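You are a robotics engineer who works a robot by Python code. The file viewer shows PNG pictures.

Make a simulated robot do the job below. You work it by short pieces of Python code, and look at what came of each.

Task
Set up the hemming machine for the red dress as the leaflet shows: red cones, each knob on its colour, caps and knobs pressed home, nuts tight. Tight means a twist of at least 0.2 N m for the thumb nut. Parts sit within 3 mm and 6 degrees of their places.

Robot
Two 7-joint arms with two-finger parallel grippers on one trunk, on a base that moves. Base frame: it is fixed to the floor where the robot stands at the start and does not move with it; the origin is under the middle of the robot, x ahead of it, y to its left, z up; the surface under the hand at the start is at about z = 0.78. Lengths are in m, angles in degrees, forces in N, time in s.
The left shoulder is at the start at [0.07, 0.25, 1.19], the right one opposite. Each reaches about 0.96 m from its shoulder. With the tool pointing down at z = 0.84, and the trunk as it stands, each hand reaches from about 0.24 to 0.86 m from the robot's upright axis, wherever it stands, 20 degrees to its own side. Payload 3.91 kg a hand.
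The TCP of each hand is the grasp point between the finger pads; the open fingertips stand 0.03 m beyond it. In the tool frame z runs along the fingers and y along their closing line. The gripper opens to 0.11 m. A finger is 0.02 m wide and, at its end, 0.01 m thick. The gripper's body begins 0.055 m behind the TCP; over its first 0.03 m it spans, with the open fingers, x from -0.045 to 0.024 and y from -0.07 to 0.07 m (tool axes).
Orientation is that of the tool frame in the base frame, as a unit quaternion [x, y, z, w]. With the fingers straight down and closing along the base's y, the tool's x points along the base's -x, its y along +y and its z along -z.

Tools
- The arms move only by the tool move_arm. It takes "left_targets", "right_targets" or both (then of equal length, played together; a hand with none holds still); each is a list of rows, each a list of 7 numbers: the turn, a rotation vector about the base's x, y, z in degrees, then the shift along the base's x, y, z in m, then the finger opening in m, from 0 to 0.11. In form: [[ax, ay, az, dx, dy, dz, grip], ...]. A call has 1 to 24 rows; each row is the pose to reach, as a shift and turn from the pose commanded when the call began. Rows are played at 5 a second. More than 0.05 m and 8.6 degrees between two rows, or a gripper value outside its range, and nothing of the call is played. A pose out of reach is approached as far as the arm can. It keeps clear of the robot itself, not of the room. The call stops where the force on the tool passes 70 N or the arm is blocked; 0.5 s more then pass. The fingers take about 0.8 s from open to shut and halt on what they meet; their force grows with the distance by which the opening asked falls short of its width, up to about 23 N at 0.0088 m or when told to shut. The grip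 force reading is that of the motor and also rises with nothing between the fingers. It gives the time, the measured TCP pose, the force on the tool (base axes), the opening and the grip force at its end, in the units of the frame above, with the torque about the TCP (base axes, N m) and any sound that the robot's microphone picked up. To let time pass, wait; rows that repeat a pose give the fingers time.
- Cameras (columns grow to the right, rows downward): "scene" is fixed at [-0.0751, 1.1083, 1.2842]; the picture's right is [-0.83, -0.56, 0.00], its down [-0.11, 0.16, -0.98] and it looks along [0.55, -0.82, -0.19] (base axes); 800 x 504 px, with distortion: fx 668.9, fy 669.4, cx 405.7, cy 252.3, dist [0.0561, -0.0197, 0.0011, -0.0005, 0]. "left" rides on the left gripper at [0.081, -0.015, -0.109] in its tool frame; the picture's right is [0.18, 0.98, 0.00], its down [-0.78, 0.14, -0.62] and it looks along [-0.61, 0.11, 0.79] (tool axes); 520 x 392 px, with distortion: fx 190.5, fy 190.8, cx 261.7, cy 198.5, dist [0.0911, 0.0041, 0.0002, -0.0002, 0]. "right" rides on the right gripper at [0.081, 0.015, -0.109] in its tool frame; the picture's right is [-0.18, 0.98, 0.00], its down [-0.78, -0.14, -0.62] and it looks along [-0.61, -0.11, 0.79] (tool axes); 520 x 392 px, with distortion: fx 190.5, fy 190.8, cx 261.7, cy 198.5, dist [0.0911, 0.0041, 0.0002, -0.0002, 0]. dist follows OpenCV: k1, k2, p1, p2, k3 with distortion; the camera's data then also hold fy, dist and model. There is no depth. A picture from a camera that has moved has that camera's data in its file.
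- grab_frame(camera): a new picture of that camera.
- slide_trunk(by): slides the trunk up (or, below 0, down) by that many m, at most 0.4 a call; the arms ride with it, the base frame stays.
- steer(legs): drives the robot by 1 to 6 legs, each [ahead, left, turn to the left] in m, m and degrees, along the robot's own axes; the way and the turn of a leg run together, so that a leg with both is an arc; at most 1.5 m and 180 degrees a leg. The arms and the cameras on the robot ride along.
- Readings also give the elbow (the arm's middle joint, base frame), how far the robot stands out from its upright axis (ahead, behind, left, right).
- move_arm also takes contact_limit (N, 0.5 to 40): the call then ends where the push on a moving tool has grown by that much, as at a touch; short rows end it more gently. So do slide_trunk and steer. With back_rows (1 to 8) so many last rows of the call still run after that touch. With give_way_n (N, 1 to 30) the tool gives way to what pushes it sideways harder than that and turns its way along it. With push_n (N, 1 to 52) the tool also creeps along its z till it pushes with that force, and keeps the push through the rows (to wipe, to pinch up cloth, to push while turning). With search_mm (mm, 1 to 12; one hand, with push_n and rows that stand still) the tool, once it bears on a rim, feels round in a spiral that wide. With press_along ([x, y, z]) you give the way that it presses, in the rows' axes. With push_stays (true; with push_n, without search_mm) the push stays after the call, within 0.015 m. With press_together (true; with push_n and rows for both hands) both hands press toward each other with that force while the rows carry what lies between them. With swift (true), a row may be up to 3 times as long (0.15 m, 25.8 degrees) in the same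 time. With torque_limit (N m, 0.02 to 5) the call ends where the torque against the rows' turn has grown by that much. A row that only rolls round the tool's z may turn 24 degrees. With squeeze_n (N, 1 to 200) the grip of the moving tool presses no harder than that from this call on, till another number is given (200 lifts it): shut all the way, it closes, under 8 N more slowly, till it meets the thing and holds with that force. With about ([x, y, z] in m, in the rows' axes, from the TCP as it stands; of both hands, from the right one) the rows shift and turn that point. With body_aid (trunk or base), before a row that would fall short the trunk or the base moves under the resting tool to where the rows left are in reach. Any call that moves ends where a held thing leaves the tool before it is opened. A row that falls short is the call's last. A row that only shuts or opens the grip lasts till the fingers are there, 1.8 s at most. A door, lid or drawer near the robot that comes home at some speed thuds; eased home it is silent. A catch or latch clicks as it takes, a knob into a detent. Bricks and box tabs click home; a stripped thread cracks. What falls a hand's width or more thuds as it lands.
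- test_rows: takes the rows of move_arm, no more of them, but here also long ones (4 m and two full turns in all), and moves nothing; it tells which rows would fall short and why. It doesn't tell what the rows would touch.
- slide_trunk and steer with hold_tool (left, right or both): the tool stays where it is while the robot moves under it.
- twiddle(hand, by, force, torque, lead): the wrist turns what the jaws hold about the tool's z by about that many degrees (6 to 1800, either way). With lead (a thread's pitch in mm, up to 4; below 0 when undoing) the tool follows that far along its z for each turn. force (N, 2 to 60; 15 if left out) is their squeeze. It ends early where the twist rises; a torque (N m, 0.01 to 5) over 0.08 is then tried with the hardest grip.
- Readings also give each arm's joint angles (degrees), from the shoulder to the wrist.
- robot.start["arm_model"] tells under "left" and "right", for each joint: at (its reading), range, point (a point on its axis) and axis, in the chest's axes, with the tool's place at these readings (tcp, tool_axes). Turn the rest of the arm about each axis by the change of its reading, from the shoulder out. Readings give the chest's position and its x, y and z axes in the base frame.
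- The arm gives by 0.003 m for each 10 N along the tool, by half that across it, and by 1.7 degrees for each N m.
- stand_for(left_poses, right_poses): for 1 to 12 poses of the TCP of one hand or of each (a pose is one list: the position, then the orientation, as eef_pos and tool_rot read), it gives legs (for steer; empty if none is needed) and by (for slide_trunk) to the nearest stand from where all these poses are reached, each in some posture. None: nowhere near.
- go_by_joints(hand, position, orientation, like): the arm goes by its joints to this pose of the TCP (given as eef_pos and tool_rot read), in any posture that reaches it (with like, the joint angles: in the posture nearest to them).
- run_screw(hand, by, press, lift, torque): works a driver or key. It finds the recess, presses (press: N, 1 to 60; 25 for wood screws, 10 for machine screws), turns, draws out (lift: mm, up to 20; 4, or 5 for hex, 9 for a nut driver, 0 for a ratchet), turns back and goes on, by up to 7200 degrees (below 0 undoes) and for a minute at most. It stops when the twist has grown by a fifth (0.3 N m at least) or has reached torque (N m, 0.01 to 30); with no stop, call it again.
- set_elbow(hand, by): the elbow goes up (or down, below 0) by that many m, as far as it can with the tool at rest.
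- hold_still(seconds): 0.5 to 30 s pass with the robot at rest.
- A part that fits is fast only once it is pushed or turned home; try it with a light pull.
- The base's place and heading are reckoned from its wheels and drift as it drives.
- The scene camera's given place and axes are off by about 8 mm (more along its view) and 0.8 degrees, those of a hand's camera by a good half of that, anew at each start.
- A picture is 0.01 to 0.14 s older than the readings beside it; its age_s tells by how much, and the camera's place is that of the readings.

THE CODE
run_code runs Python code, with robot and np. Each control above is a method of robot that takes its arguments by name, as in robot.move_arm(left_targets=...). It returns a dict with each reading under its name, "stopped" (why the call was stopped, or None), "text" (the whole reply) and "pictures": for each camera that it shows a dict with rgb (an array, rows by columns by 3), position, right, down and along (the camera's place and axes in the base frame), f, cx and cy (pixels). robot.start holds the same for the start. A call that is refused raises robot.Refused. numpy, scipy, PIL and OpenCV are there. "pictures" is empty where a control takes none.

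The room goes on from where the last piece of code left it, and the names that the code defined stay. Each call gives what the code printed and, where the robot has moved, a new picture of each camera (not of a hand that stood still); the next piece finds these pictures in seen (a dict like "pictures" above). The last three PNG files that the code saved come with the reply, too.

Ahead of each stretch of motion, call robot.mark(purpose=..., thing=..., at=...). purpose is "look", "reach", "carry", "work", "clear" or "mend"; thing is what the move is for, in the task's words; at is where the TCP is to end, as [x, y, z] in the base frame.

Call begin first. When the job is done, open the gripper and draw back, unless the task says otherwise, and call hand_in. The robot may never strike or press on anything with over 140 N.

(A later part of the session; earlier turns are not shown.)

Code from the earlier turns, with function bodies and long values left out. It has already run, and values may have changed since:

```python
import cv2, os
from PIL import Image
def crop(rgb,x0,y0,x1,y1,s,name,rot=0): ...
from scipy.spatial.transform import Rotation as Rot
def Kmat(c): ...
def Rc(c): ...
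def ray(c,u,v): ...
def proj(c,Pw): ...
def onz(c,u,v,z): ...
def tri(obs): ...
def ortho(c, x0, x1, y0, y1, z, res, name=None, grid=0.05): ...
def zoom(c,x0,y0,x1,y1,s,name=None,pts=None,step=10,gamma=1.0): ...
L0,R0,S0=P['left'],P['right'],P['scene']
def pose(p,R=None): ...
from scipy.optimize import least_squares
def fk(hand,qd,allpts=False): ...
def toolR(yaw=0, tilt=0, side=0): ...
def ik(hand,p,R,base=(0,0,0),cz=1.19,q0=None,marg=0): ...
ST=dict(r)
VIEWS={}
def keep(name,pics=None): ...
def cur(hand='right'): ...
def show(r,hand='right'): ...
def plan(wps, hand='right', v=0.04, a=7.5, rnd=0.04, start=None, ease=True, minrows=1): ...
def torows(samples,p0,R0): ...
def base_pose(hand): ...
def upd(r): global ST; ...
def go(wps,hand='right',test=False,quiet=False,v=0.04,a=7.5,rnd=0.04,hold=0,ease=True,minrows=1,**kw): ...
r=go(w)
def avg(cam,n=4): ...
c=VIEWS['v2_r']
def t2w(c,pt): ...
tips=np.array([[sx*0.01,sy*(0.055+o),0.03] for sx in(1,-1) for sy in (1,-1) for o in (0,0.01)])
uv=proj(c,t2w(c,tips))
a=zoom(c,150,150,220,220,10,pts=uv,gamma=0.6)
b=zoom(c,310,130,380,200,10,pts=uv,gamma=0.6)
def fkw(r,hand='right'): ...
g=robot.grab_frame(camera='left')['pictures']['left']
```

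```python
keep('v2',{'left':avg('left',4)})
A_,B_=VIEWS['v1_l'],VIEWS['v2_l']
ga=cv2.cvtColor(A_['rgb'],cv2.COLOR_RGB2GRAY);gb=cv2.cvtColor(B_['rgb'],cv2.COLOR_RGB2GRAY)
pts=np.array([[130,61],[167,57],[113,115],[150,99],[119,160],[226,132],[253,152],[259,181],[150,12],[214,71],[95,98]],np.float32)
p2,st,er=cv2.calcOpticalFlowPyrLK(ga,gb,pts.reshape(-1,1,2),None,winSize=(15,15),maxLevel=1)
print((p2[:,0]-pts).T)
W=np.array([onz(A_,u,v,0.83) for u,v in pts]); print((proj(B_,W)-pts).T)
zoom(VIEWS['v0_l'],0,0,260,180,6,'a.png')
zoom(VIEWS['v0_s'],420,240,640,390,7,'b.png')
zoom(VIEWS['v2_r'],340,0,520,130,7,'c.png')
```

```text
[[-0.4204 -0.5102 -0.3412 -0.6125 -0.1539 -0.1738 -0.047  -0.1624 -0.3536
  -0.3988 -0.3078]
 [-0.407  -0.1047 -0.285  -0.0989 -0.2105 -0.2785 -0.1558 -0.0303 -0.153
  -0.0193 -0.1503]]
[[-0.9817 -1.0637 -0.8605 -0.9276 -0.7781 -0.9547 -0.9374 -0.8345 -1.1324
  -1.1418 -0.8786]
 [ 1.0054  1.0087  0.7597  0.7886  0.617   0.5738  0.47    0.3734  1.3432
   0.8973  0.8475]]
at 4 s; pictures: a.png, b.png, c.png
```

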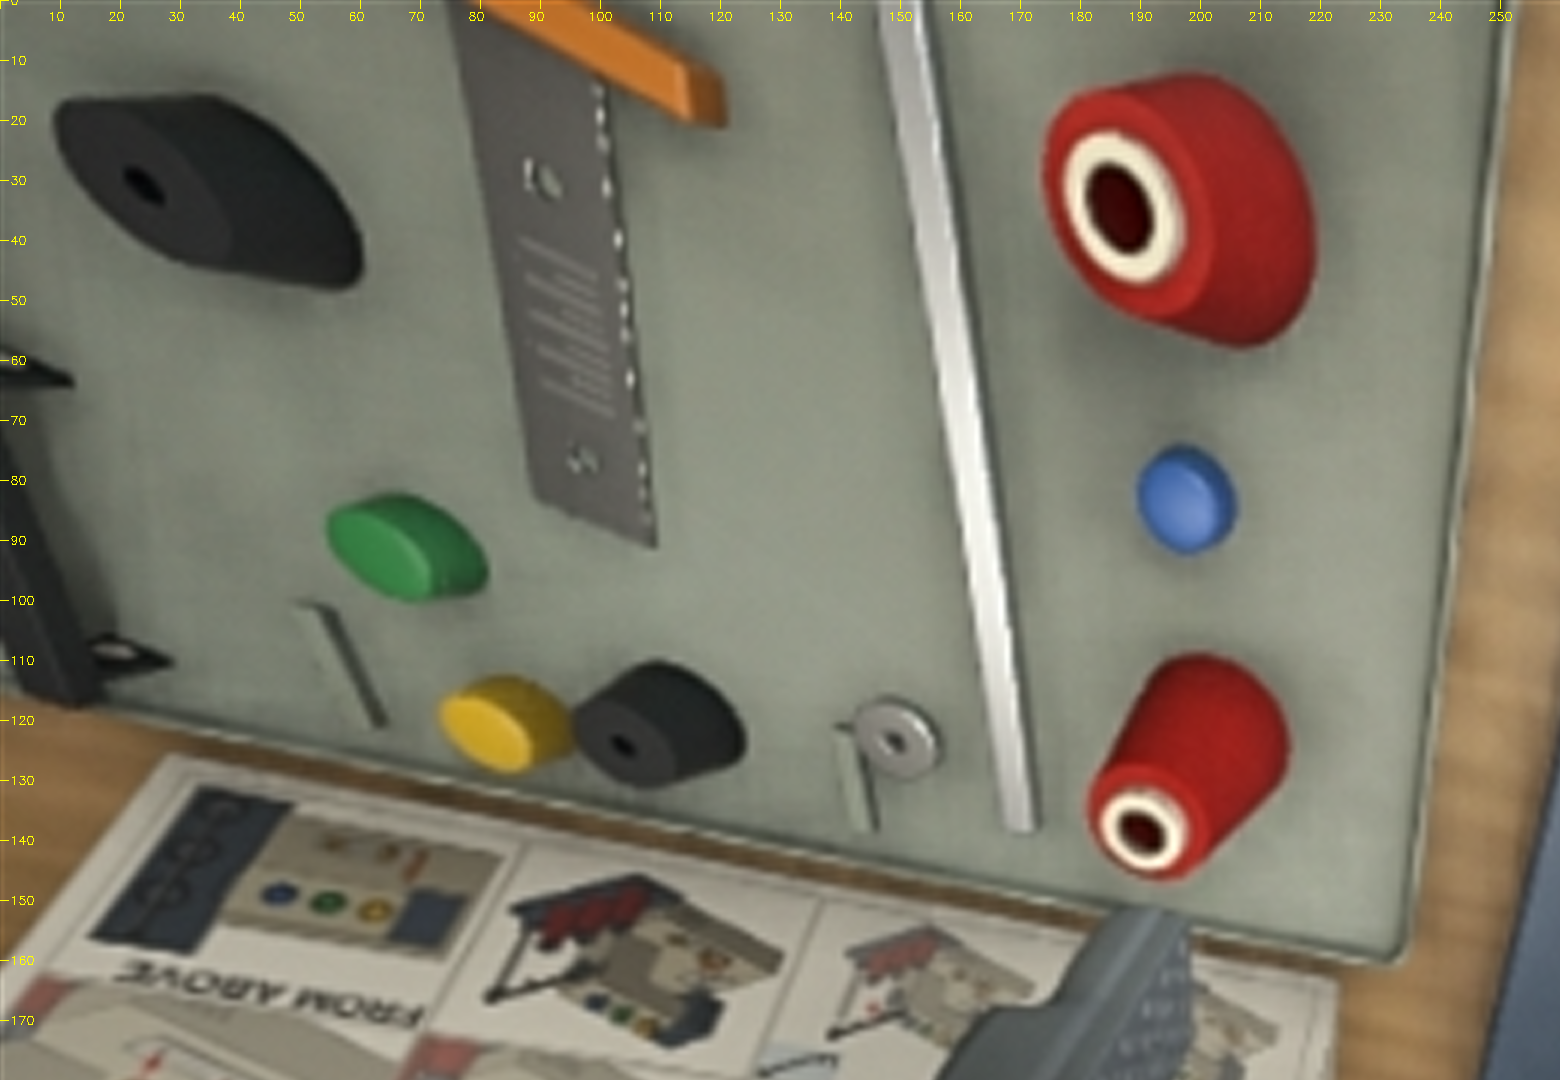

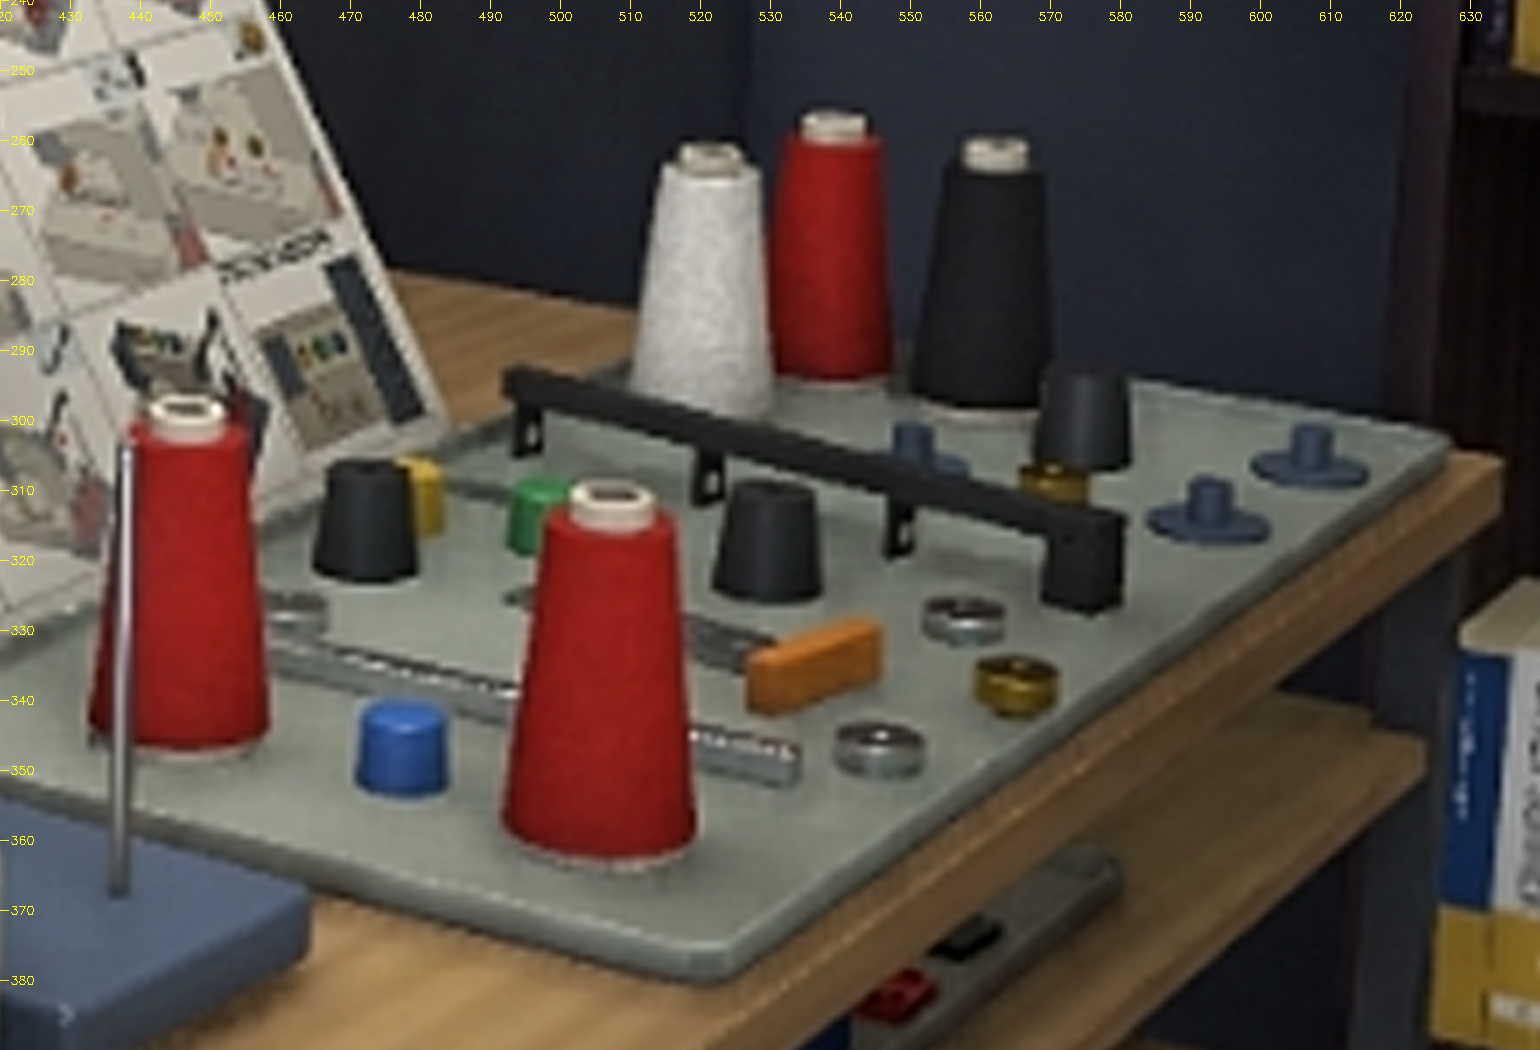

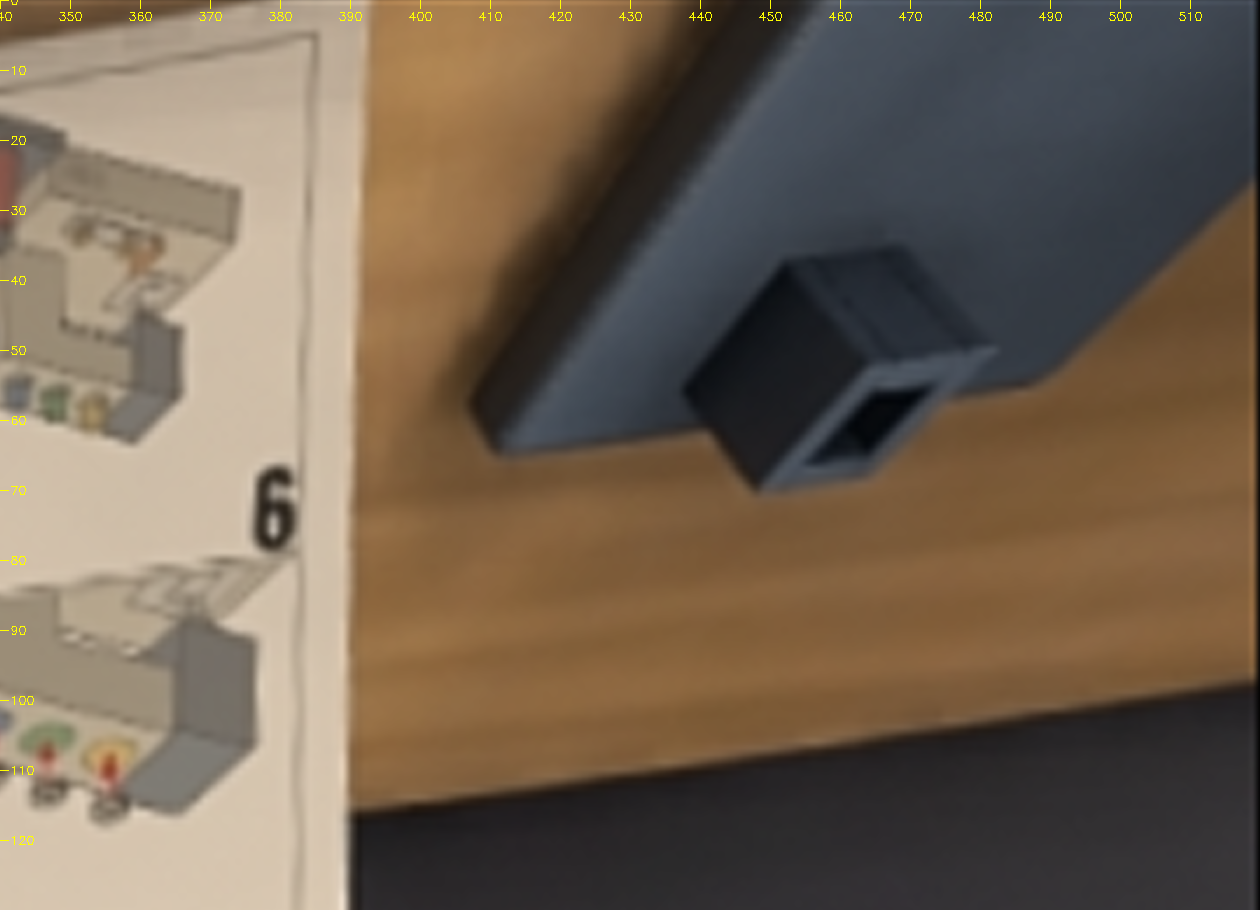

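```python
from scipy.sparse import lil_matrix
NOM={}
for h,sg in (('right',1),('left',-1)):
    Ms=[VIEWS[n]['tR'].T@Rc(VIEWS[n]) for n in VIEWS if VIEWS[n]['cam']==h]
    NOM[h]=(np.array([0.081,0.015*sg,-0.109]),Rot.from_matrix(Ms).mean().as_matrix())
OBS={}
def ob(view,d,s=0.5):
    for k,uv in d.items(): OBS[(view,k)]=(uv[0],uv[1],uv[2] if len(uv)>2 else s)
ob('v1_r',dict(h2=(118.5,53.8),h1=(165.7,137.8),d1=(205,137.8),d2=(217.8,7.7),cA=(282,70.5),cB=(255.2,158.7),g1=(173.8,53.8),g2=(167.8,93.5),gc=(174.2,107.2),lb=(105.3,157.5),lg=(112.8,159.3),ly=(119.8,160.8),l3=(142,150.3),l2=(186.7,161.2),l1=(226.3,170.7),mf=(221.5,152.7),mn=(237.5,28.3),
 p1b=(344.3,124.7),p1t=(371,148.7),p3b=(307.7,186.7),p3t=(315.8,215),sock=(297.8,213.8),s1b=(404.7,162.8),s1t=(409.3,165.5),s2b=(432.3,171.7),s2t=(437.8,173.8),Gb=(426.3,254.8),Gt=(436.2,266),Yb=(453.8,262),Yt=(466.7,274),n1=(433.2,194.3),n2=(458,201.3)))
ob('v2_l',dict(p1b=(166.8,57.2),p1t=(129.8,61.5),p2b=(151,98.2),p2t=(113.7,115.2),p3b=(137.8,130.5),p3t=(99.8,155),sock=(119,160.7),s1b=(226.8,131),s1t=(226.7,133.2),s2b=(253.5,151),s2t=(253.8,153.5),n1=(259.2,179.3),n2=(278.8,193)))
ob('v0_l',dict(h2=(24,30.8),h1=(103.8,124.2),d1=(149.3,123.2),cA=(186.7,34.7),cB=(189.8,138.3),g1=(90.7,29.8),g2=(97.3,76.7),gc=(109.5,91.3),lb=(46.7,149),lg=(54.7,150.3),ly=(62.3,151.7),l3=(87.2,140.5),l2=(137,149.7),mf=(170,138.3),
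 p1b=(286.8,99.2),p1t=(295,117.4),p2b=(274.8,138.6),p2t=(278.8,164.2),p3b=(265.4,169.2),p3t=(266.6,198.4),sock=(259,198.4),s1b=(352.2,135.4),s1t=(355.2,137.8),s2b=(382.6,142.6),s2t=(386.4,144.6),Yb=(399.4,232.8),Yt=(408,242.8),n1=(389.8,168),n2=(417.4,173.6)))
ob('v0_r',dict(h2=(255.5,151.8),h1=(287,190.5),h3=(157.8,154.3),d1=(313.3,177),d2=(318,85.3),d3=(252.3,114),nut1=(281.3,84.3),nut2=(188.5,139.3),cA=(405,106),cB=(381.3,181.5),cK=(137.8,195.5),g1=(285.3,131),g2=(282,158.5),cap1=(192,164.3),cap2=(170.8,115.5),cap3=(125.5,118.5),sock=(427,212),p3b=(430,182.5),lb=(249.3,219.3),lg=(253.8,218.8),ly=(258.3,218.3),mn=(335.5,89)))
ob('v0_s',dict(cA=(507.3,310.3),cB=(446.7,298),cK=(562.3,260.9),h1=(472.4,306.7),h2=(530.1,309.6),h3=(575.1,293.3),cap1=(550.4,301),cap2=(593,309),cap3=(607.6,301.3),d2=(545.7,345.1),d3=(557.7,326.9),nut1=(565.3,335.7),nut2=(570.6,307.4),d1=(461.4,326.1),p1b=(436.9,367.6),p1t=(438.1,302.9),p2t=(404,293.2),s1t=(377,356.6),s1b=(376.8,366.2),s2t=(350.2,368.2),s2b=(350,378),Yt=(291.6,265.8),Yb=(291.8,280.4),Gt=(317,260.2),Gb=(317.2,274.2),n1=(304.2,380.6),n2=(272.6,394),ly=(463.1,290.3),lg=(465.9,289.7),lb=(468.6,289.1)))
ob('v2_r',dict(sock=(464,60.7),lb=(121.3,67.5),lg=(131.7,67.2),ly=(142,66.7),l3=(158.7,30.7),l2=(234.2,26.5),l1=(308,17.8)))
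FOB=[('right',0.1101,1,-1,189.9,171.7),('right',0.1101,-1,-1,198.7,189.3),('right',0.1101,1,1,326.0,148.0),('right',0.1101,-1,1,324.0,167.2)]
VERT=[('p1b','p1t'),('p2b','p2t'),('p3b','p3t'),('s1b','s1t'),('s2b','s2t'),('Yb','Yt'),('Gb','Gt')]
LEV=[('p1b','p2b'),('p1b','p3b'),('p1t','p2t'),('p1t','p3t'),('s1b','s2b'),('s1t','s2t'),('Yb','Gb'),('Yt','Gt'),('h1','h2'),('h1','h3'),('d1','d2'),('d1','d3'),('cA','cB'),('cA','cK'),('cap1','cap2'),('cap1','cap3'),('nut1','nut2'),('g1','g2'),('n1','n2')]
PRI={}
SOL={'pt':{},'view':{},'right':np.zeros(6),'left':np.zeros(6),'scene':np.zeros(6),'drift':np.zeros(3),'w':np.array([0.009])}
def rv(x): return Rot.from_rotvec(x).as_matrix()
def toolmeas(c):
    t,M=NOM[c['cam']]; R2=Rc(c)@M.T; p2=np.array(c['position'])-R2@t
    R=Rot.from_matrix([R2,c['tR']]).mean(weights=[0.6,0.4]).as_matrix()
    return 0.35*p2+0.65*c['tp'],R
def toolpose(name,sol=None):
    sol=sol or SOL; c=VIEWS[name]
    if 'tm' not in c: c['tm']=toolmeas(c)
    p,R=c['tm']; d=sol['view'].get(name,np.zeros(6)); p=p+d[:3]; R=rv(d[3:])@R
    if name.startswith('v0_'):
        D=rv([0,0,sol['drift'][2]]); p=D@p+np.r_[sol['drift'][:2],0]; R=D@R
    return p,R
def camat(c,p,R,sol=None):
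    sol=sol or SOL; t,M=NOM[c['cam']]; e=sol[c['cam']]
    pos=p+R@(t+e[:3]); Rw=R@rv(e[3:])@M
    d=dict(c); d.update(position=pos,right=Rw[:,0],down=Rw[:,1],along=Rw[:,2],tp=p,tR=R); return d
def cam(name,sol=None):
    sol=sol or SOL; c=VIEWS[name]
    if c['cam']=='scene':
        e=sol['scene']; Rw=rv(e[3:])@Rc(S0); d=dict(c); d.update(position=S0['position']+e[:3],right=Rw[:,0],down=Rw[:,1],along=Rw[:,2]); return d
    return camat(c,*toolpose(name,sol),sol)
def ba(verbose=True,thr=1.2):
    views=sorted({v for v,k in OBS}); hv=[v for v in views if VIEWS[v]['cam']!='scene']
    pts=sorted({k for v,k in OBS})
    for k in pts:
        if k not in SOL['pt']:
            o=[(cam(v),*OBS[(v,k)][:2]) for v in views if (v,k) in OBS]
            SOL['pt'][k]=tri(o)[0] if len(o)>1 else onz(*o[0],0.82)
    x0=np.concatenate([SOL['right'],SOL['left'],SOL['scene'],SOL['drift'],SOL['w']]+[SOL['view'].get(v,np.zeros(6)) for v in hv]+[SOL['pt'][k] for k in pts])
    def un(x):
        s=dict(right=x[:6],left=x[6:12],scene=x[12:18],drift=x[18:21],w=x[21:22]); o=22
        s['view']={v:x[o+6*i:o+6*i+6] for i,v in enumerate(hv)}; o+=6*len(hv)
        s['pt']={k:x[o+3*i:o+3*i+3] for i,k in enumerate(pts)}; return s
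    byv={v:[k for k in pts if (v,k) in OBS] for v in views}
    arr={v:np.array([OBS[(v,k)] for k in byv[v]]) for v in views}
    def f(x,det=False):
        s=un(x); r=[]; D={}
        for v in views:
            e=proj(cam(v,s),[s['pt'][k] for k in byv[v]])-arr[v][:,:2]; D[v]=e; r.append((e/arr[v][:,2:]).ravel())
        for h,gap,sx,sy,u,v_ in FOB:
            c=camat(VIEWS['v0_'+h[0]],np.zeros(3),np.eye(3),s); e=proj(c,[sx*s['w'][0],sy*gap/2,0.03])[0]-[u,v_]; r.append(e/0.7); D.setdefault('fing',[]).append(e)
        if det: return D
        r+=[s['right']/np.r_[[0.004]*3,[0.008]*3],s['left']/np.r_[[0.004]*3,[0.008]*3],s['scene']/np.r_[[0.012]*3,[0.02]*3],s['drift']/[0.005,0.005,0.015],(s['w']-0.009)/0.002]
        r+=[s['view'][v]/np.r_[[0.0006]*3,[0.0012]*3] for v in hv]
        r+=[(s['pt'][a]-s['pt'][b])[:2]/0.0003 for a,b in VERT if a in s['pt'] and b in s['pt']]+[(s['pt'][a]-s['pt'][b])[2:]/0.0003 for a,b in LEV if a in s['pt'] and b in s['pt']]
        r+=[(s['pt'][k]-m)/sg for k,(m,sg) in PRI.items() if k in s['pt']]
        return np.concatenate(r)
    so=least_squares(f,x0,x_scale=0.001,loss='soft_l1',f_scale=2.0,max_nfev=25)
    s=un(so.x); SOL['view'].update(s.pop('view')); SOL['pt'].update(s.pop('pt')); SOL.update(s)
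    cov=np.linalg.pinv(so.jac.T@so.jac); sd=un(np.sqrt(np.diag(cov))); SOL['sd']=sd
    D=f(so.x,True)
    if verbose:
        for k in('right','left','scene'): print(k,np.round(SOL[k][:3]*1000,1),np.round(np.degrees(SOL[k][3:]),2),'sd',np.round(sd[k][:3]*1000,1),np.round(np.degrees(sd[k][3:]),2))
        print('drift',SOL['drift'],'w',SOL['w'],'fing',np.round(D['fing'],1).tolist())
        for v in views:
            bad=[(k,np.round(e,1).tolist()) for k,e in zip(byv[v],D[v]) if np.linalg.norm(e)>thr]
            if bad or len(views)<10: print(v,'rms %.2f'%np.sqrt((D[v]**2).mean()),bad)
def pp(*ks):
    for k in ks or sorted(SOL['pt']): print(k,SOL['pt'][k],np.round(SOL['sd']['pt'][k]*1000,1) if k in SOL['sd']['pt'] else '')
import time; t0=time.time(); ba(); pp(); print(time.time()-t0)
```

```text
right [-2.7  2.  -1.5] [-0.38 -0.34 -0.11] sd [0.6 0.6 0.9] [0.14 0.18 0.15]
left [ 4.7 -5.2 -6.3] [-0.1  -0.2  -0.11] sd [1.7 2.2 1.4] [0.13 0.17 0.18]
scene [ 7.6 -2.3 -3.7] [ 0.07  0.93 -0.58] sd [5.5 7.4 3.9] [0.11 0.21 0.17]
drift [ 0.0027  0.0028 -0.0099] w [0.0087] fing [[0.0, -0.8], [-0.6, -1.5], [-0.8, 0.1], [0.4, 0.6]]
v0_l rms 0.90 [('gc', [2.3, 0.9]), ('l2', [2.6, 0.0]), ('l3', [4.8, -0.2]), ('mf', [2.8, 0.8])]
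v0_r rms 0.32 []
v0_s rms 0.40 [('p2t', [-0.7, 2.2])]
v1_r rms 1.06 [('gc', [-5.2, -1.8]), ('mf', [-3.2, -1.1]), ('p3t', [3.1, 3.8])]
v2_l rms 0.28 []
v2_r rms 0.52 [('l3', [-1.0, 0.8])]
Gb [0.6915 0.2291 1.0071] [1.9 2.6 2. ]
Gt [0.6915 0.229  1.0314] [1.9 2.6 1.9]
Yb [0.6961 0.2892 1.0071] [2.  2.9 2. ]
Yt [0.696  0.2892 1.0314] [2.  2.9 1.9]
cA [ 0.4794 -0.1136  0.8957] [1.  1.  2.4]
cB [ 0.6252 -0.1207  0.8958] [1.5 1.  2.4]
cK [ 0.5593 -0.6406  0.8958] [2.1 3.5 2.4]
cap1 [ 0.5473 -0.5375  0.809 ] [2.  3.  3.2]
cap2 [ 0.4333 -0.5327  0.809 ] [1.6 2.9 3.2]
cap3 [ 0.4249 -0.6251  0.809 ] [1.8 3.5 3.2]
d1 [ 0.6507 -0.2373  0.7975] [1.8 1.2 2.9]
d2 [ 0.4376 -0.2267  0.7975] [1.2 1.2 2.9]
d3 [ 0.4626 -0.366   0.7976] [1.4 1.9 2.9]
g1 [ 0.5142 -0.2989  0.7913] [1.3 1.4 3.3]
g2 [ 0.5822 -0.3149  0.7913] [1.5 1.5 3.3]
gc [ 0.6228 -0.3355  0.7313] [ 9.5 18.1 30.1]
h1 [ 0.6613 -0.313   0.8249] [1.8 1.4 2.9]
h2 [ 0.5366 -0.373   0.8248] [1.3 1.7 2.9]
h3 [ 0.5024 -0.5944  0.8249] [1.8 3.2 2.9]
l1 [ 0.729  -0.1797  0.7909] [2.8 1.4 5.1]
l2 [ 0.7324 -0.2828  0.7783] [3.5 1.5 6.9]
l3 [ 0.7348 -0.3923  0.7674] [ 5.8  5.2 11.9]
lb [ 0.7393 -0.436   0.8324] [2.3 2.2 3.1]
lg [ 0.7392 -0.4222  0.8332] [2.3 2.  3.1]
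ly [ 0.739  -0.4085  0.834 ] [2.3 1.9 3.1]
mf [ 0.7012 -0.2101  0.7485] [12.3  8.6 25.6]
mn [ 0.4515 -0.193   0.7973] [1.2 1.1 4.1]
n1 [0.6404 0.3241 0.8524] [2.  3.  2.7]
n2 [0.6452 0.392  0.8524] [2.1 3.4 2.7]
nut1 [ 0.42   -0.2982  0.8042] [1.3 1.6 3.1]
nut2 [ 0.4877 -0.5215  0.8043] [1.7 2.8 3.1]
p1b [0.5436 0.0566 0.8125] [1.3 1.6 2.8]
p1t [0.5436 0.0565 0.9389] [1.3 1.6 2.1]
p2b [0.6273 0.05   0.8125] [1.6 1.6 2.8]
p2t [0.6273 0.05   0.939 ] [1.6 1.6 2.2]
p3b [0.7118 0.043  0.8126] [2.  1.6 2.8]
p3t [0.7118 0.0429 0.9386] [2.  1.6 2.2]
s1b [0.5803 0.2028 0.853 ] [1.6 2.3 2.6]
s1t [0.5801 0.2028 0.8689] [1.6 2.3 2.5]
s2b [0.5854 0.2721 0.853 ] [1.8 2.7 2.6]
s2t [0.5852 0.272  0.8689] [1.8 2.7 2.5]
sock [0.7875 0.0375 0.8447] [2.1 1.8 2.2]
11.052105903625488
at 4 s; pictures: none, as the robot has not moved
```

```python
def ovl(v,x0,y0,x1,y1,s,name=None,gamma=1.0,extra=None):
    c=cam(v); im=zoom(c,x0,y0,x1,y1,s,gamma=gamma)
    for (vv,k),o in OBS.items():
        if vv==v:
            X,Y=(o[0]-x0)*s,(o[1]-y0)*s; cv2.drawMarker(im,(int(round(X)),int(round(Y))),(255,0,255),cv2.MARKER_CROSS,9,1); cv2.putText(im,k,(int(X)+6,int(Y)-6),0,0.45,(255,0,255),1)
    for k,p in SOL['pt'].items():
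        u,w=proj(c,p)[0]
        if abs(u)<3000 and abs(w)<3000: cv2.circle(im,(int((u-x0)*s*16),int((w-y0)*s*16)),40,(0,255,255),1,cv2.LINE_AA,4)
    if extra is not None:
        for u,w in proj(c,extra):
            if abs(u)<3000 and abs(w)<3000: cv2.circle(im,(int((u-x0)*s*16),int((w-y0)*s*16)),16,(0,255,0),-1,cv2.LINE_AA,4)
    if name: Image.fromarray(im).save(name)
    return im
ovl('v1_r',100,60,330,220,5,'a.png'); ovl('v0_l',30,50,230,170,6,'b.png')
```

```text
at 4 s; pictures: a.png, b.png
```

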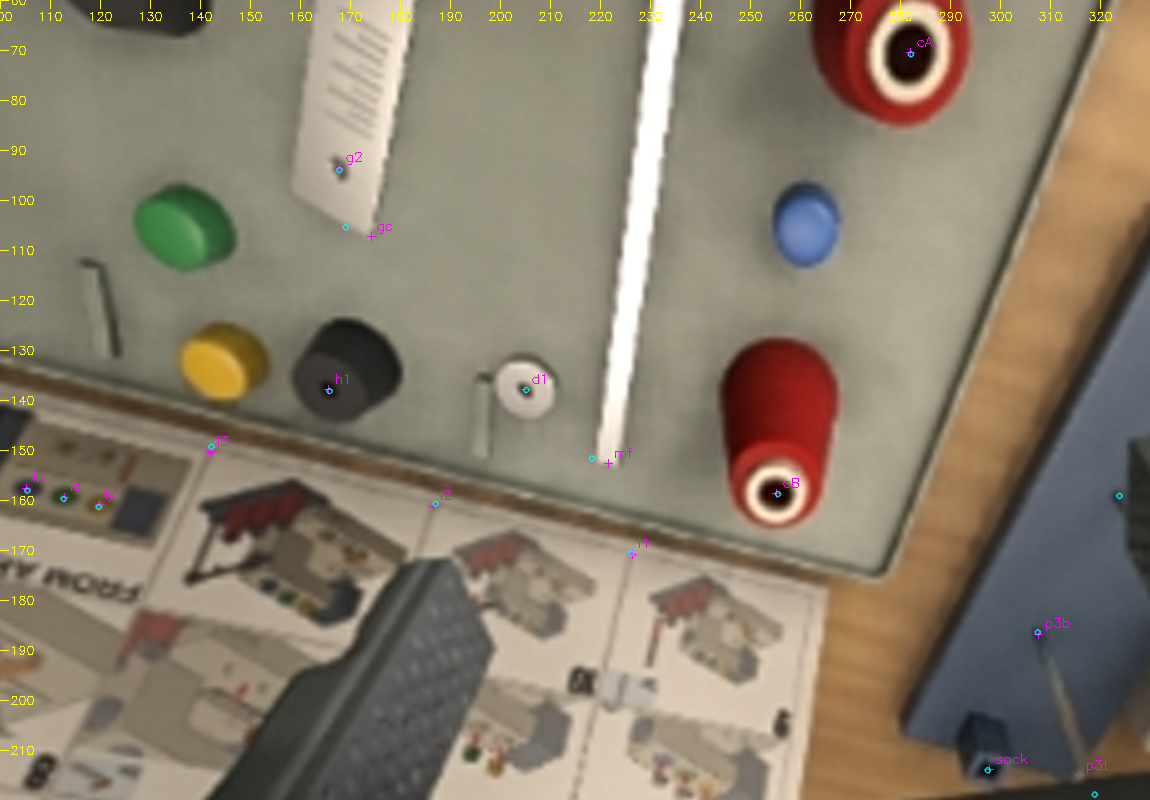

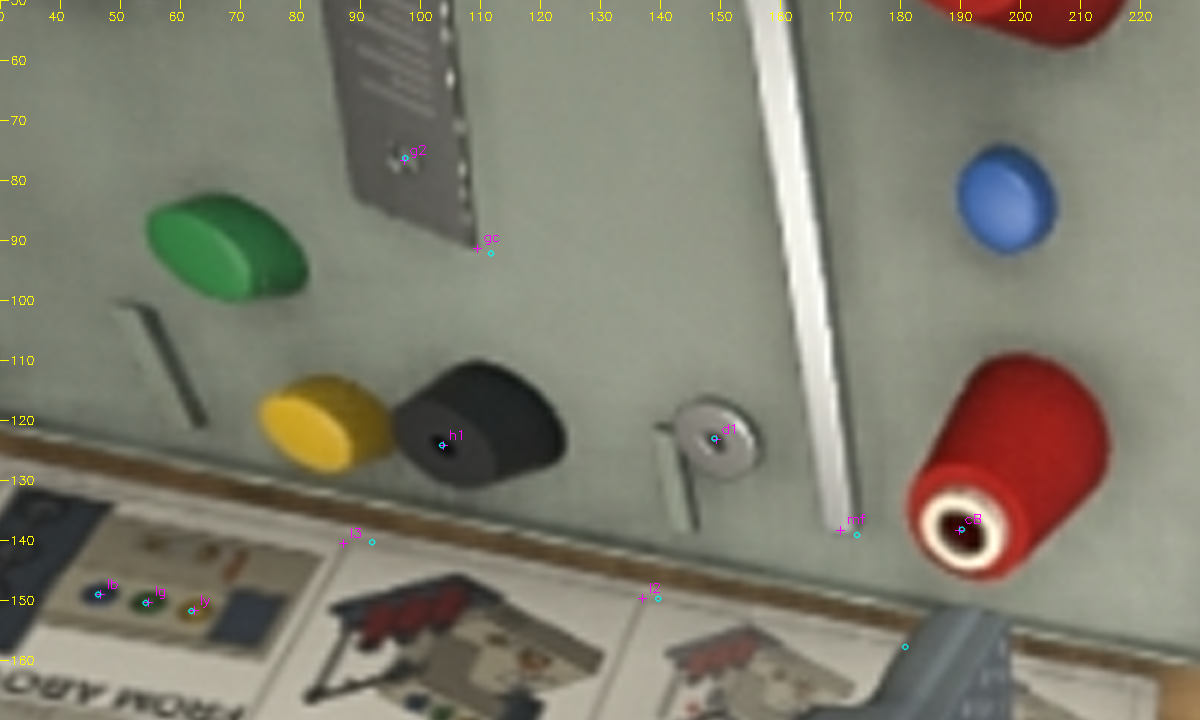

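```python
OBS.pop(('v1_r','p3t')); OBS.pop(('v0_s','p2t'))
SIGV=np.r_[[0.0006]*3,[0.0012]*3]
def ba(verbose=True,thr=1.2,it=6):
    views=sorted({v for v,k in OBS}); hv=[v for v in views if VIEWS[v]['cam']!='scene']
    pts=sorted({k for v,k in OBS})
    for k in pts:
        if k not in SOL['pt']:
            o=[(cam(v),*OBS[(v,k)][:2]) for v in views if (v,k) in OBS]
            SOL['pt'][k]=tri(o)[0] if len(o)>1 else onz(*o[0],PRI[k][0][2] if k in PRI else 0.82)
    for v in hv: SOL['view'].setdefault(v,np.zeros(6))
    I={'right':0,'left':6,'scene':12,'drift':18,'w':21}; o=22
    for v in hv: I['v',v]=o;o+=6
    for k in pts: I['p',k]=o;o+=3
    N=o; byv={v:[k for k in pts if (v,k) in OBS] for v in views}; eps=1e-6
    for itn in range(it):
        H=np.zeros((N,N)); g=np.zeros(N); D={}
        def add(idx,J,r):
            idx=np.array(idx); H[np.ix_(idx,idx)]+=J.T@J; g[idx]+=J.T@r
        for v in views:
            ks=byv[v]; X=np.array([SOL['pt'][k] for k in ks]); ar=np.array([OBS[(v,k)] for k in ks]); c=cam(v); u0=proj(c,X); e=u0-ar[:,:2]; D[v]=e
            blocks=[(SOL[c['cam']],I[c['cam']])]
            if c['cam']!='scene': blocks.append((SOL['view'][v],I['v',v]))
            if c['cam']!='scene' and v.startswith('v0_'): blocks.append((SOL['drift'],18))
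            cols=[];idx=[]
            for a,o in blocks:
                for j in range(len(a)):
                    a[j]+=eps; cols.append((proj(cam(v),X)-u0)/eps); a[j]-=eps; idx.append(o+j)
            Jc=np.stack(cols,2); Jp=np.stack([(proj(c,X+eps*np.eye(3)[j])-u0)/eps for j in range(3)],2)
            for i,k in enumerate(ks):
                z=np.linalg.norm(e[i])/ar[i,2]; w=(1 if z<2.5 or itn<2 else np.sqrt(2.5/z))/ar[i,2]
                add(idx+[I['p',k]+j for j in range(3)],w*np.hstack([Jc[i],Jp[i]]),w*e[i])
        D['fing']=[]
        for h,gap,sx,sy,u,v_ in FOB:
            F=lambda: proj(camat(VIEWS['v0_'+h[0]],np.zeros(3),np.eye(3)),[sx*SOL['w'][0],sy*gap/2,0.03])[0]
            u0=F(); cols=[];idx=[]
            for a,o in ((SOL[h],I[h]),(SOL['w'],21)):
                for j in range(len(a)):
                    a[j]+=eps; cols.append((F()-u0)/eps); a[j]-=eps; idx.append(o+j)
            add(idx,np.stack(cols,1)/0.7,(u0-[u,v_])/0.7); D['fing'].append(u0-[u,v_])
        def pri(o,x,sg): add(o+np.arange(len(x)),np.diag(1/np.broadcast_to(sg,x.shape)),x/sg)
        for h in('right','left'): pri(I[h],SOL[h],np.r_[[0.004]*3,[0.008]*3])
        pri(12,SOL['scene'],np.r_[[0.012]*3,[0.02]*3]); pri(18,SOL['drift'],np.array([0.005,0.005,0.015])); pri(21,SOL['w']-0.009,0.002)
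        for v in hv: pri(I['v',v],SOL['view'][v],SIGV*VIEWS[v].get('sg',1))
        for k in pts:
            H[I['p',k]+np.arange(3),I['p',k]+np.arange(3)]+=100
            if k in PRI: pri(I['p',k],SOL['pt'][k]-PRI[k][0],np.array(PRI[k][1]))
        for lst,js in((VERT,(0,1)),(LEV,(2,))):
            for a,b in lst:
                if a in pts and b in pts:
                    for j in js: add([I['p',a]+j,I['p',b]+j],np.array([[1,-1]])/0.0003,np.array([SOL['pt'][a][j]-SOL['pt'][b][j]])/0.0003)
        dx=-np.linalg.solve(H,g)
        def un(x):
            s=dict(right=x[:6],left=x[6:12],scene=x[12:18],drift=x[18:21],w=x[21:22]); s['view']={v:x[I['v',v]:I['v',v]+6] for v in hv}; s['pt']={k:x[I['p',k]:I['p',k]+3] for k in pts}; return s
        d=un(dx)
        for k in('right','left','scene','drift','w'): SOL[k]=SOL[k]+d[k]
        for v in hv: SOL['view'][v]=SOL['view'][v]+d['view'][v]
        for k in pts: SOL['pt'][k]=SOL['pt'][k]+d['pt'][k]
    sd=SOL['sd']=un(np.sqrt(np.diag(np.linalg.inv(H))))
    if verbose:
        for k in('right','left','scene'): print(k,np.round(SOL[k][:3]*1000,1),np.round(np.degrees(SOL[k][3:]),2),'sd',np.round(sd[k][:3]*1000,1),np.round(np.degrees(sd[k][3:]),2))
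        print('drift',SOL['drift'],'w',SOL['w'],'fing',np.round(D['fing'],1).tolist())
    for v in views:
        bad=[(k,np.round(e,1).tolist()) for k,e in zip(byv[v],D[v]) if np.linalg.norm(e)>thr]
        if bad or (verbose and len(views)<10): print(v,'rms %.2f'%np.sqrt((D[v]**2).mean()),bad)
t0=time.time(); ba(); pp(); print(time.time()-t0)
```

```text
right [-3.2  2.3 -1.8] [-0.24 -0.01  0.01] sd [0.6 0.5 0.8] [0.13 0.17 0.14]
left [ 2.8 -1.  -4.6] [ 0.07 -0.01  0.1 ] sd [1.6 2.  1.2] [0.12 0.17 0.17]
scene [ 6.5  9.  -4.6] [ 0.16  0.96 -0.79] sd [5.1 6.5 3.6] [0.1  0.2  0.15]
drift [ 0.0009 -0.0003 -0.0095] w [0.0088] fing [[0.4, -0.5], [-0.2, -1.0], [-0.6, 0.3], [0.7, 1.1]]
v0_l rms 0.19 []
v0_r rms 0.21 []
v0_s rms 0.21 []
v1_r rms 0.21 []
v2_l rms 0.23 []
v2_r rms 0.12 []
Gb [0.6933 0.2307 1.0023] [1.7 2.3 1.7]
Gt [0.6933 0.2307 1.0267] [1.7 2.3 1.6]
Yb [0.6981 0.2912 1.0022] [1.8 2.6 1.7]
Yt [0.698  0.2912 1.0268] [1.8 2.6 1.6]
cA [ 0.4784 -0.1143  0.8892] [1.  0.9 2.1]
cB [ 0.6259 -0.122   0.8893] [1.4 0.9 2.1]
cK [ 0.5591 -0.6506  0.8892] [2.  3.1 2.1]
cap1 [ 0.5479 -0.5478  0.7984] [1.9 2.7 2.8]
cap2 [ 0.4316 -0.5427  0.7984] [1.5 2.6 2.8]
cap3 [ 0.423  -0.6377  0.7984] [1.7 3.2 2.8]
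d1 [ 0.6514 -0.2408  0.7895] [1.6 1.1 2.6]
d2 [ 0.4355 -0.2292  0.7896] [1.1 1.1 2.6]
d3 [ 0.4608 -0.3708  0.7895] [1.4 1.8 2.6]
g1 [ 0.5127 -0.3027  0.7848] [1.2 1.3 2.9]
g2 [ 0.5815 -0.3189  0.7848] [1.4 1.4 2.9]
gc [ 0.6055 -0.3098  0.7791] [2.  2.5 5.1]
h1 [ 0.6623 -0.3179  0.8168] [1.7 1.3 2.5]
h2 [ 0.5356 -0.3789  0.8168] [1.2 1.5 2.5]
h3 [ 0.5014 -0.6041  0.8168] [1.7 2.9 2.5]
l1 [ 0.7269 -0.1812  0.7899] [2.6 1.3 4.9]
l2 [ 0.7241 -0.2821  0.7902] [2.  1.1 3.4]
l3 [ 0.72   -0.3824  0.7927] [2.3 2.  3.9]
lb [ 0.7407 -0.4422  0.8249] [2.1 2.  2.8]
lg [ 0.7406 -0.4281  0.8258] [2.1 1.9 2.8]
ly [ 0.7403 -0.4141  0.8268] [2.1 1.8 2.7]
mf [ 0.6773 -0.1988  0.7932] [3.  1.8 5.8]
mn [ 0.4495 -0.195   0.7894] [1.2 1.1 3.9]
n1 [0.6419 0.3267 0.8461] [1.9 2.7 2.4]
n2 [0.6471 0.3951 0.8461] [2.  3.1 2.4]
nut1 [ 0.4178 -0.3018  0.7954] [1.3 1.5 2.7]
nut2 [ 0.4865 -0.5301  0.7954] [1.6 2.6 2.7]
p1b [0.5437 0.0576 0.8053] [1.2 1.4 2.4]
p1t [0.5437 0.0576 0.9333] [1.2 1.4 1.9]
p2b [0.6286 0.0506 0.8053] [1.5 1.5 2.5]
p2t [0.6286 0.0507 0.9332] [1.5 1.4 1.9]
p3b [0.7138 0.0435 0.8054] [1.9 1.5 2.4]
p3t [0.7138 0.0435 0.9332] [1.9 1.5 1.9]
s1b [0.581  0.2049 0.8468] [1.5 2.1 2.3]
s1t [0.5808 0.2049 0.8629] [1.5 2.1 2.2]
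s2b [0.5864 0.2747 0.8469] [1.6 2.4 2.3]
s2t [0.5862 0.2746 0.8628] [1.6 2.4 2.2]
sock [0.7879 0.0375 0.8402] [2.  1.6 2.1]
0.2756779193878174
at 4 s; pictures: none, as the robot has not moved
```

```python
ct=camat(VIEWS['v2_r'],np.zeros(3),np.eye(3))
def onx(c,u,v,x):
    o,d=ray(c,u,v); return o+d*(x-o[0])/d[0]
for uv in [(115,243),(385,207),(420,248),(90,288),(415,258),(440,278),(512,368),(85,298),(22,385),(237,310),(240,370),(240,268),(240,228)]:
    print(uv,onx(ct,*uv,0.024))
ortho(cam('v1_r'),0.39,0.73,-0.52,-0.05,0.782,0.00035,'a.png',0.02)
ortho(cam('v0_r'),0.39,0.73,-0.72,-0.25,0.782,0.00035,'b.png',0.02)
Sc=cam('v0_s')
def wid(c,P0,u0,u1): 
    d=(np.array(P0)-c['position'])@c['along']; return (u1-u0)*d/c['f']
pt=SOL['pt']
print('holder bot/top',wid(Sc,pt['h2'],420+712/7,420+823/7),wid(Sc,pt['h2'],420+727/7,420+815/7))
print('cone bot/top/core',wid(Sc,pt['cA'],420+502/7,420+697/7),wid(Sc,pt['cA'],420+546/7,420+678/7),wid(Sc,pt['cA'],420+569/7,420+655/7))
print('cap',wid(Sc,pt['cap2'],420+1147/7,420+1270/7),wid(Sc,pt['cap2'],420+1187/7,420+1234/7))
print('disc',wid(Sc,pt['d2'],420+835/7,420+926/7),'nut',wid(Sc,pt['nut1'],420+975/7,420+1059/7),'knob',wid(Sc,[0.55,-0.125,0.8],420+356/7,420+451/7))
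print('pin',wid(Sc,pt['p1t'],420+108/7,420+130/7))
```

```text
(115, 243) [ 0.024  -0.0541 -0.0562]
(385, 207) [ 0.024   0.0532 -0.0564]
(420, 248) [ 0.024   0.0533 -0.0742]
(90, 288) [ 0.024  -0.0497 -0.0751]
(415, 258) [ 0.024   0.0504 -0.0772]
(440, 278) [ 0.024   0.0522 -0.0829]
(512, 368) [ 0.024   0.0514 -0.0984]
(85, 298) [ 0.024  -0.0488 -0.0783]
(22, 385) [ 0.024  -0.0476 -0.0963]
(237, 310) [ 0.024   0.0009 -0.0876]
(240, 370) [ 0.024   0.0029 -0.099 ]
(240, 268) [ 0.024   0.0005 -0.0754]
(240, 228) [ 0.024  -0.0011 -0.0578]
holder bot/top 0.038985953324214666 0.030907782815593504
cone bot/top/core 0.05755788329802071 0.03896225946327566 0.025384502377588627
cap 0.045377506971813836 0.017339372582725502
disc 0.028638134578523114 nut 0.02731621133890664 knob 0.029355433246149414
pin 0.005952151552604896
at 4 s; pictures: a.png, b.png
```

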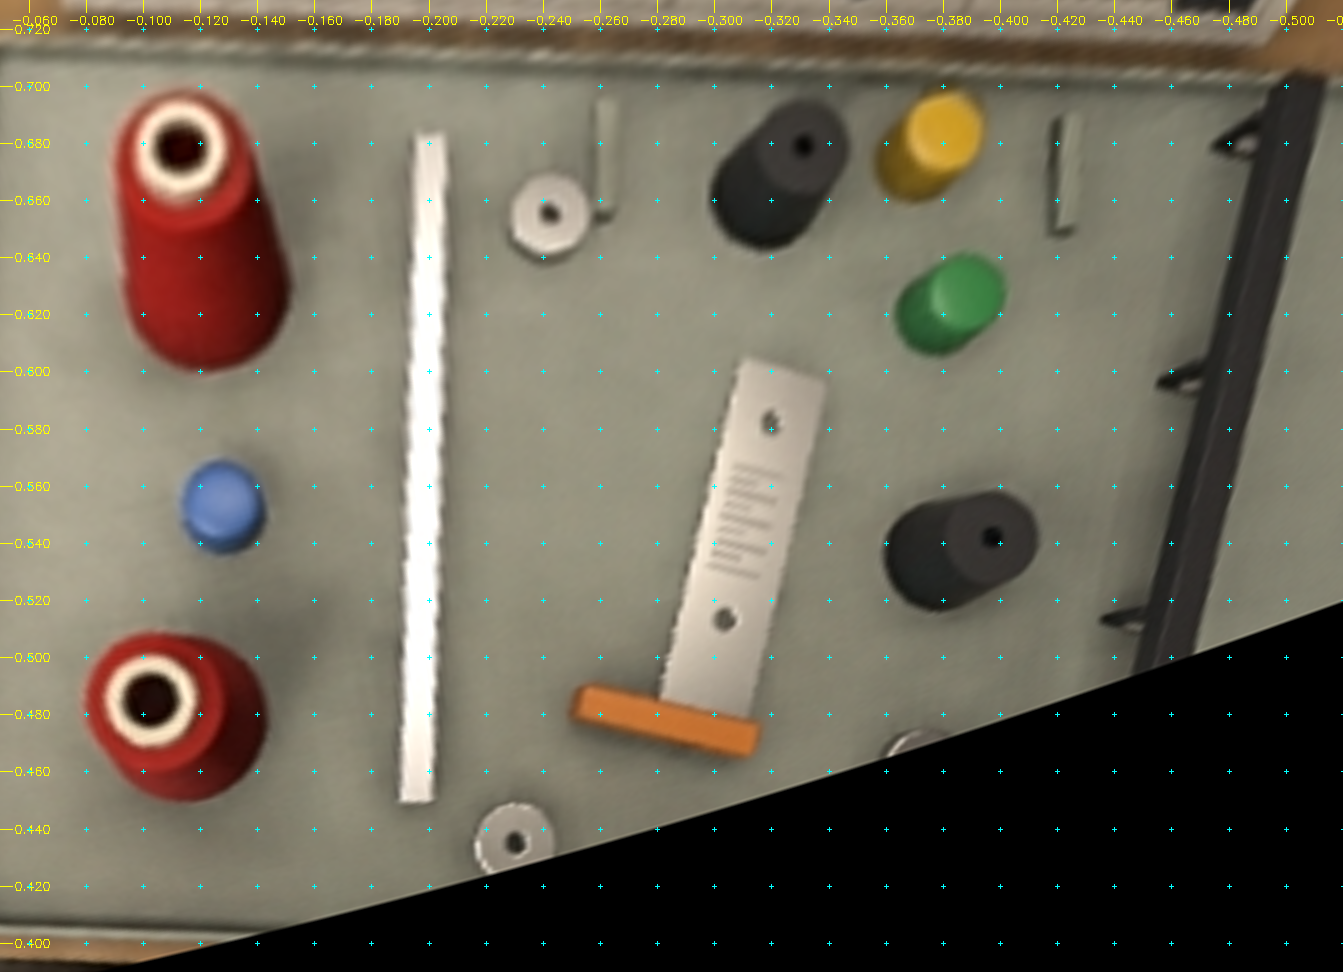

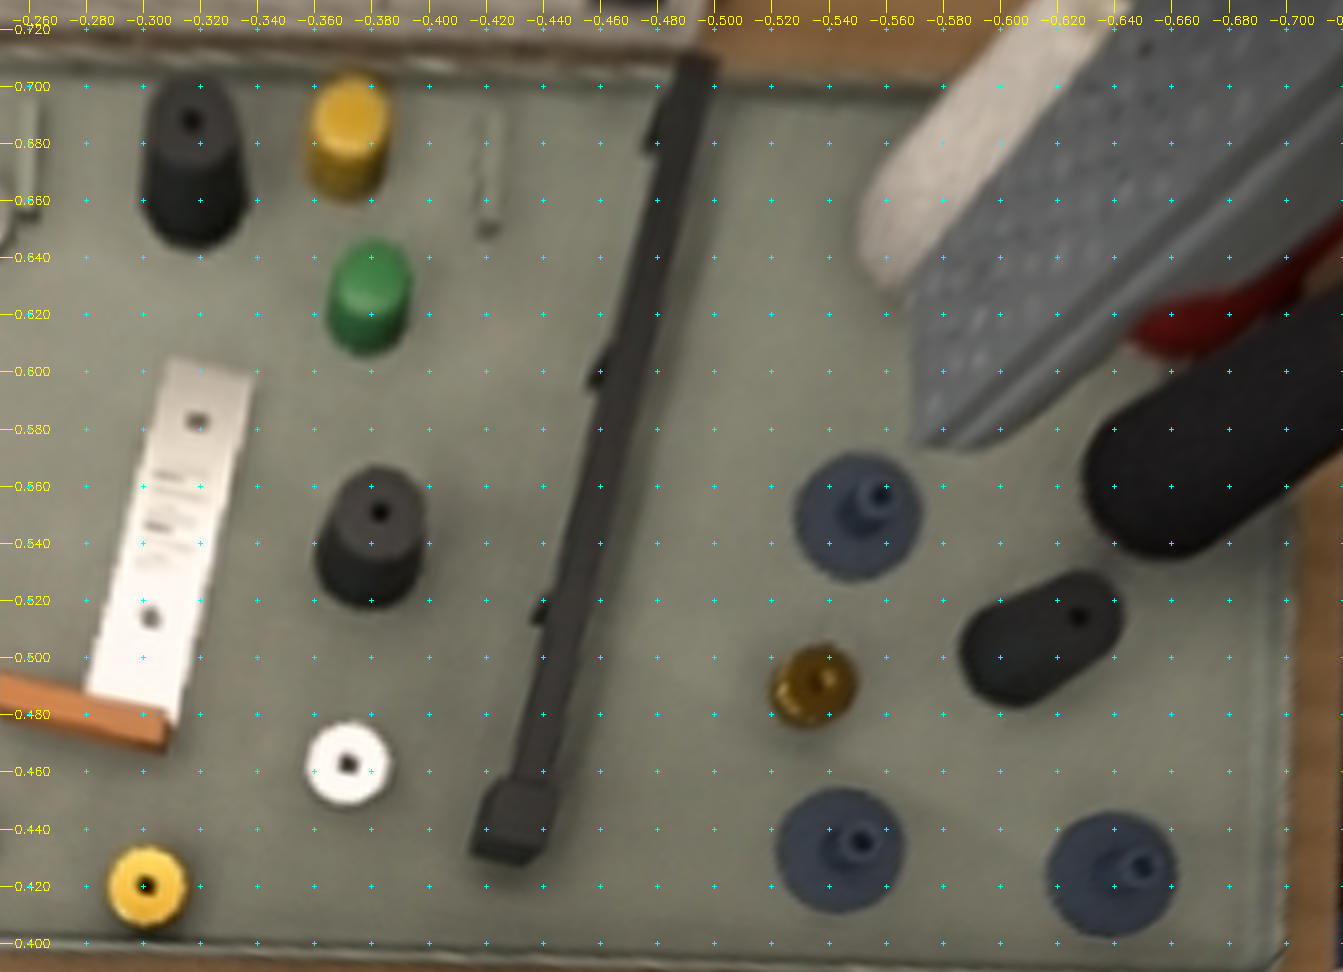

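```python
a=ortho(cam('v0_l'),0.48,0.86,-0.05,0.48,0.847,0.0006,None,0.02); b=ortho(cam('v2_l'),0.48,0.86,-0.05,0.48,0.847,0.0006,None,0.02)
Image.fromarray(np.vstack([a,b])).save('a.png')
a=ortho(cam('v0_l'),0.55,0.8,0.0,0.45,1.002,0.0005,None,0.02); b=ortho(cam('v2_l'),0.55,0.8,0.0,0.45,1.002,0.0005,None,0.02)
Image.fromarray(np.vstack([a,b])).save('b.png')
print('postB',onz(Sc,340.4,268.6,1.0022),onz(Sc,340.4,255,1.0267),2*pt['Gb']-pt['Yb'])
print('coneW',tri([(cam('v0_r'),189,218),(Sc,521.4,261.7)]),'coneC',onz(Sc,539.1,257.1,0.8892))
print('leafTL',tri([(Sc,343,221),(cam('v0_l'),214,278)]),'leafBL',tri([(Sc,395,345),(cam('v0_l'),222.5,163.5),(cam('v1_r'),265.3,177.5)]),'leafBR',tri([(Sc,484,301),(cam('v0_l'),29,126),(cam('v1_r'),88,133.5)]))
print('wheel',tri([(cam('v0_l'),299,202),(cam('v2_l'),127,172)]))
```

```text
postB [0.6868 0.1732 1.0022] [0.6899 0.169  1.0267] [0.6884 0.1703 1.0023]
coneW (array([ 0.6462, -0.5713,  0.8895]), [0.2, 0.2]) coneC [ 0.6306 -0.6603  0.8892]
leafTL (array([ 0.8494, -0.0427,  1.0463]), [2.7, 2.7]) leafBL (array([ 0.7305, -0.0734,  0.7759]), [1.6, 1.9, 1.7]) leafBR (array([ 0.7147, -0.4902,  0.784 ]), [1.0, 0.3, 1.1])
wheel (array([0.6816, 0.0994, 0.9758]), [2.5, 2.5])
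at 4 s; pictures: a.png, b.png
```

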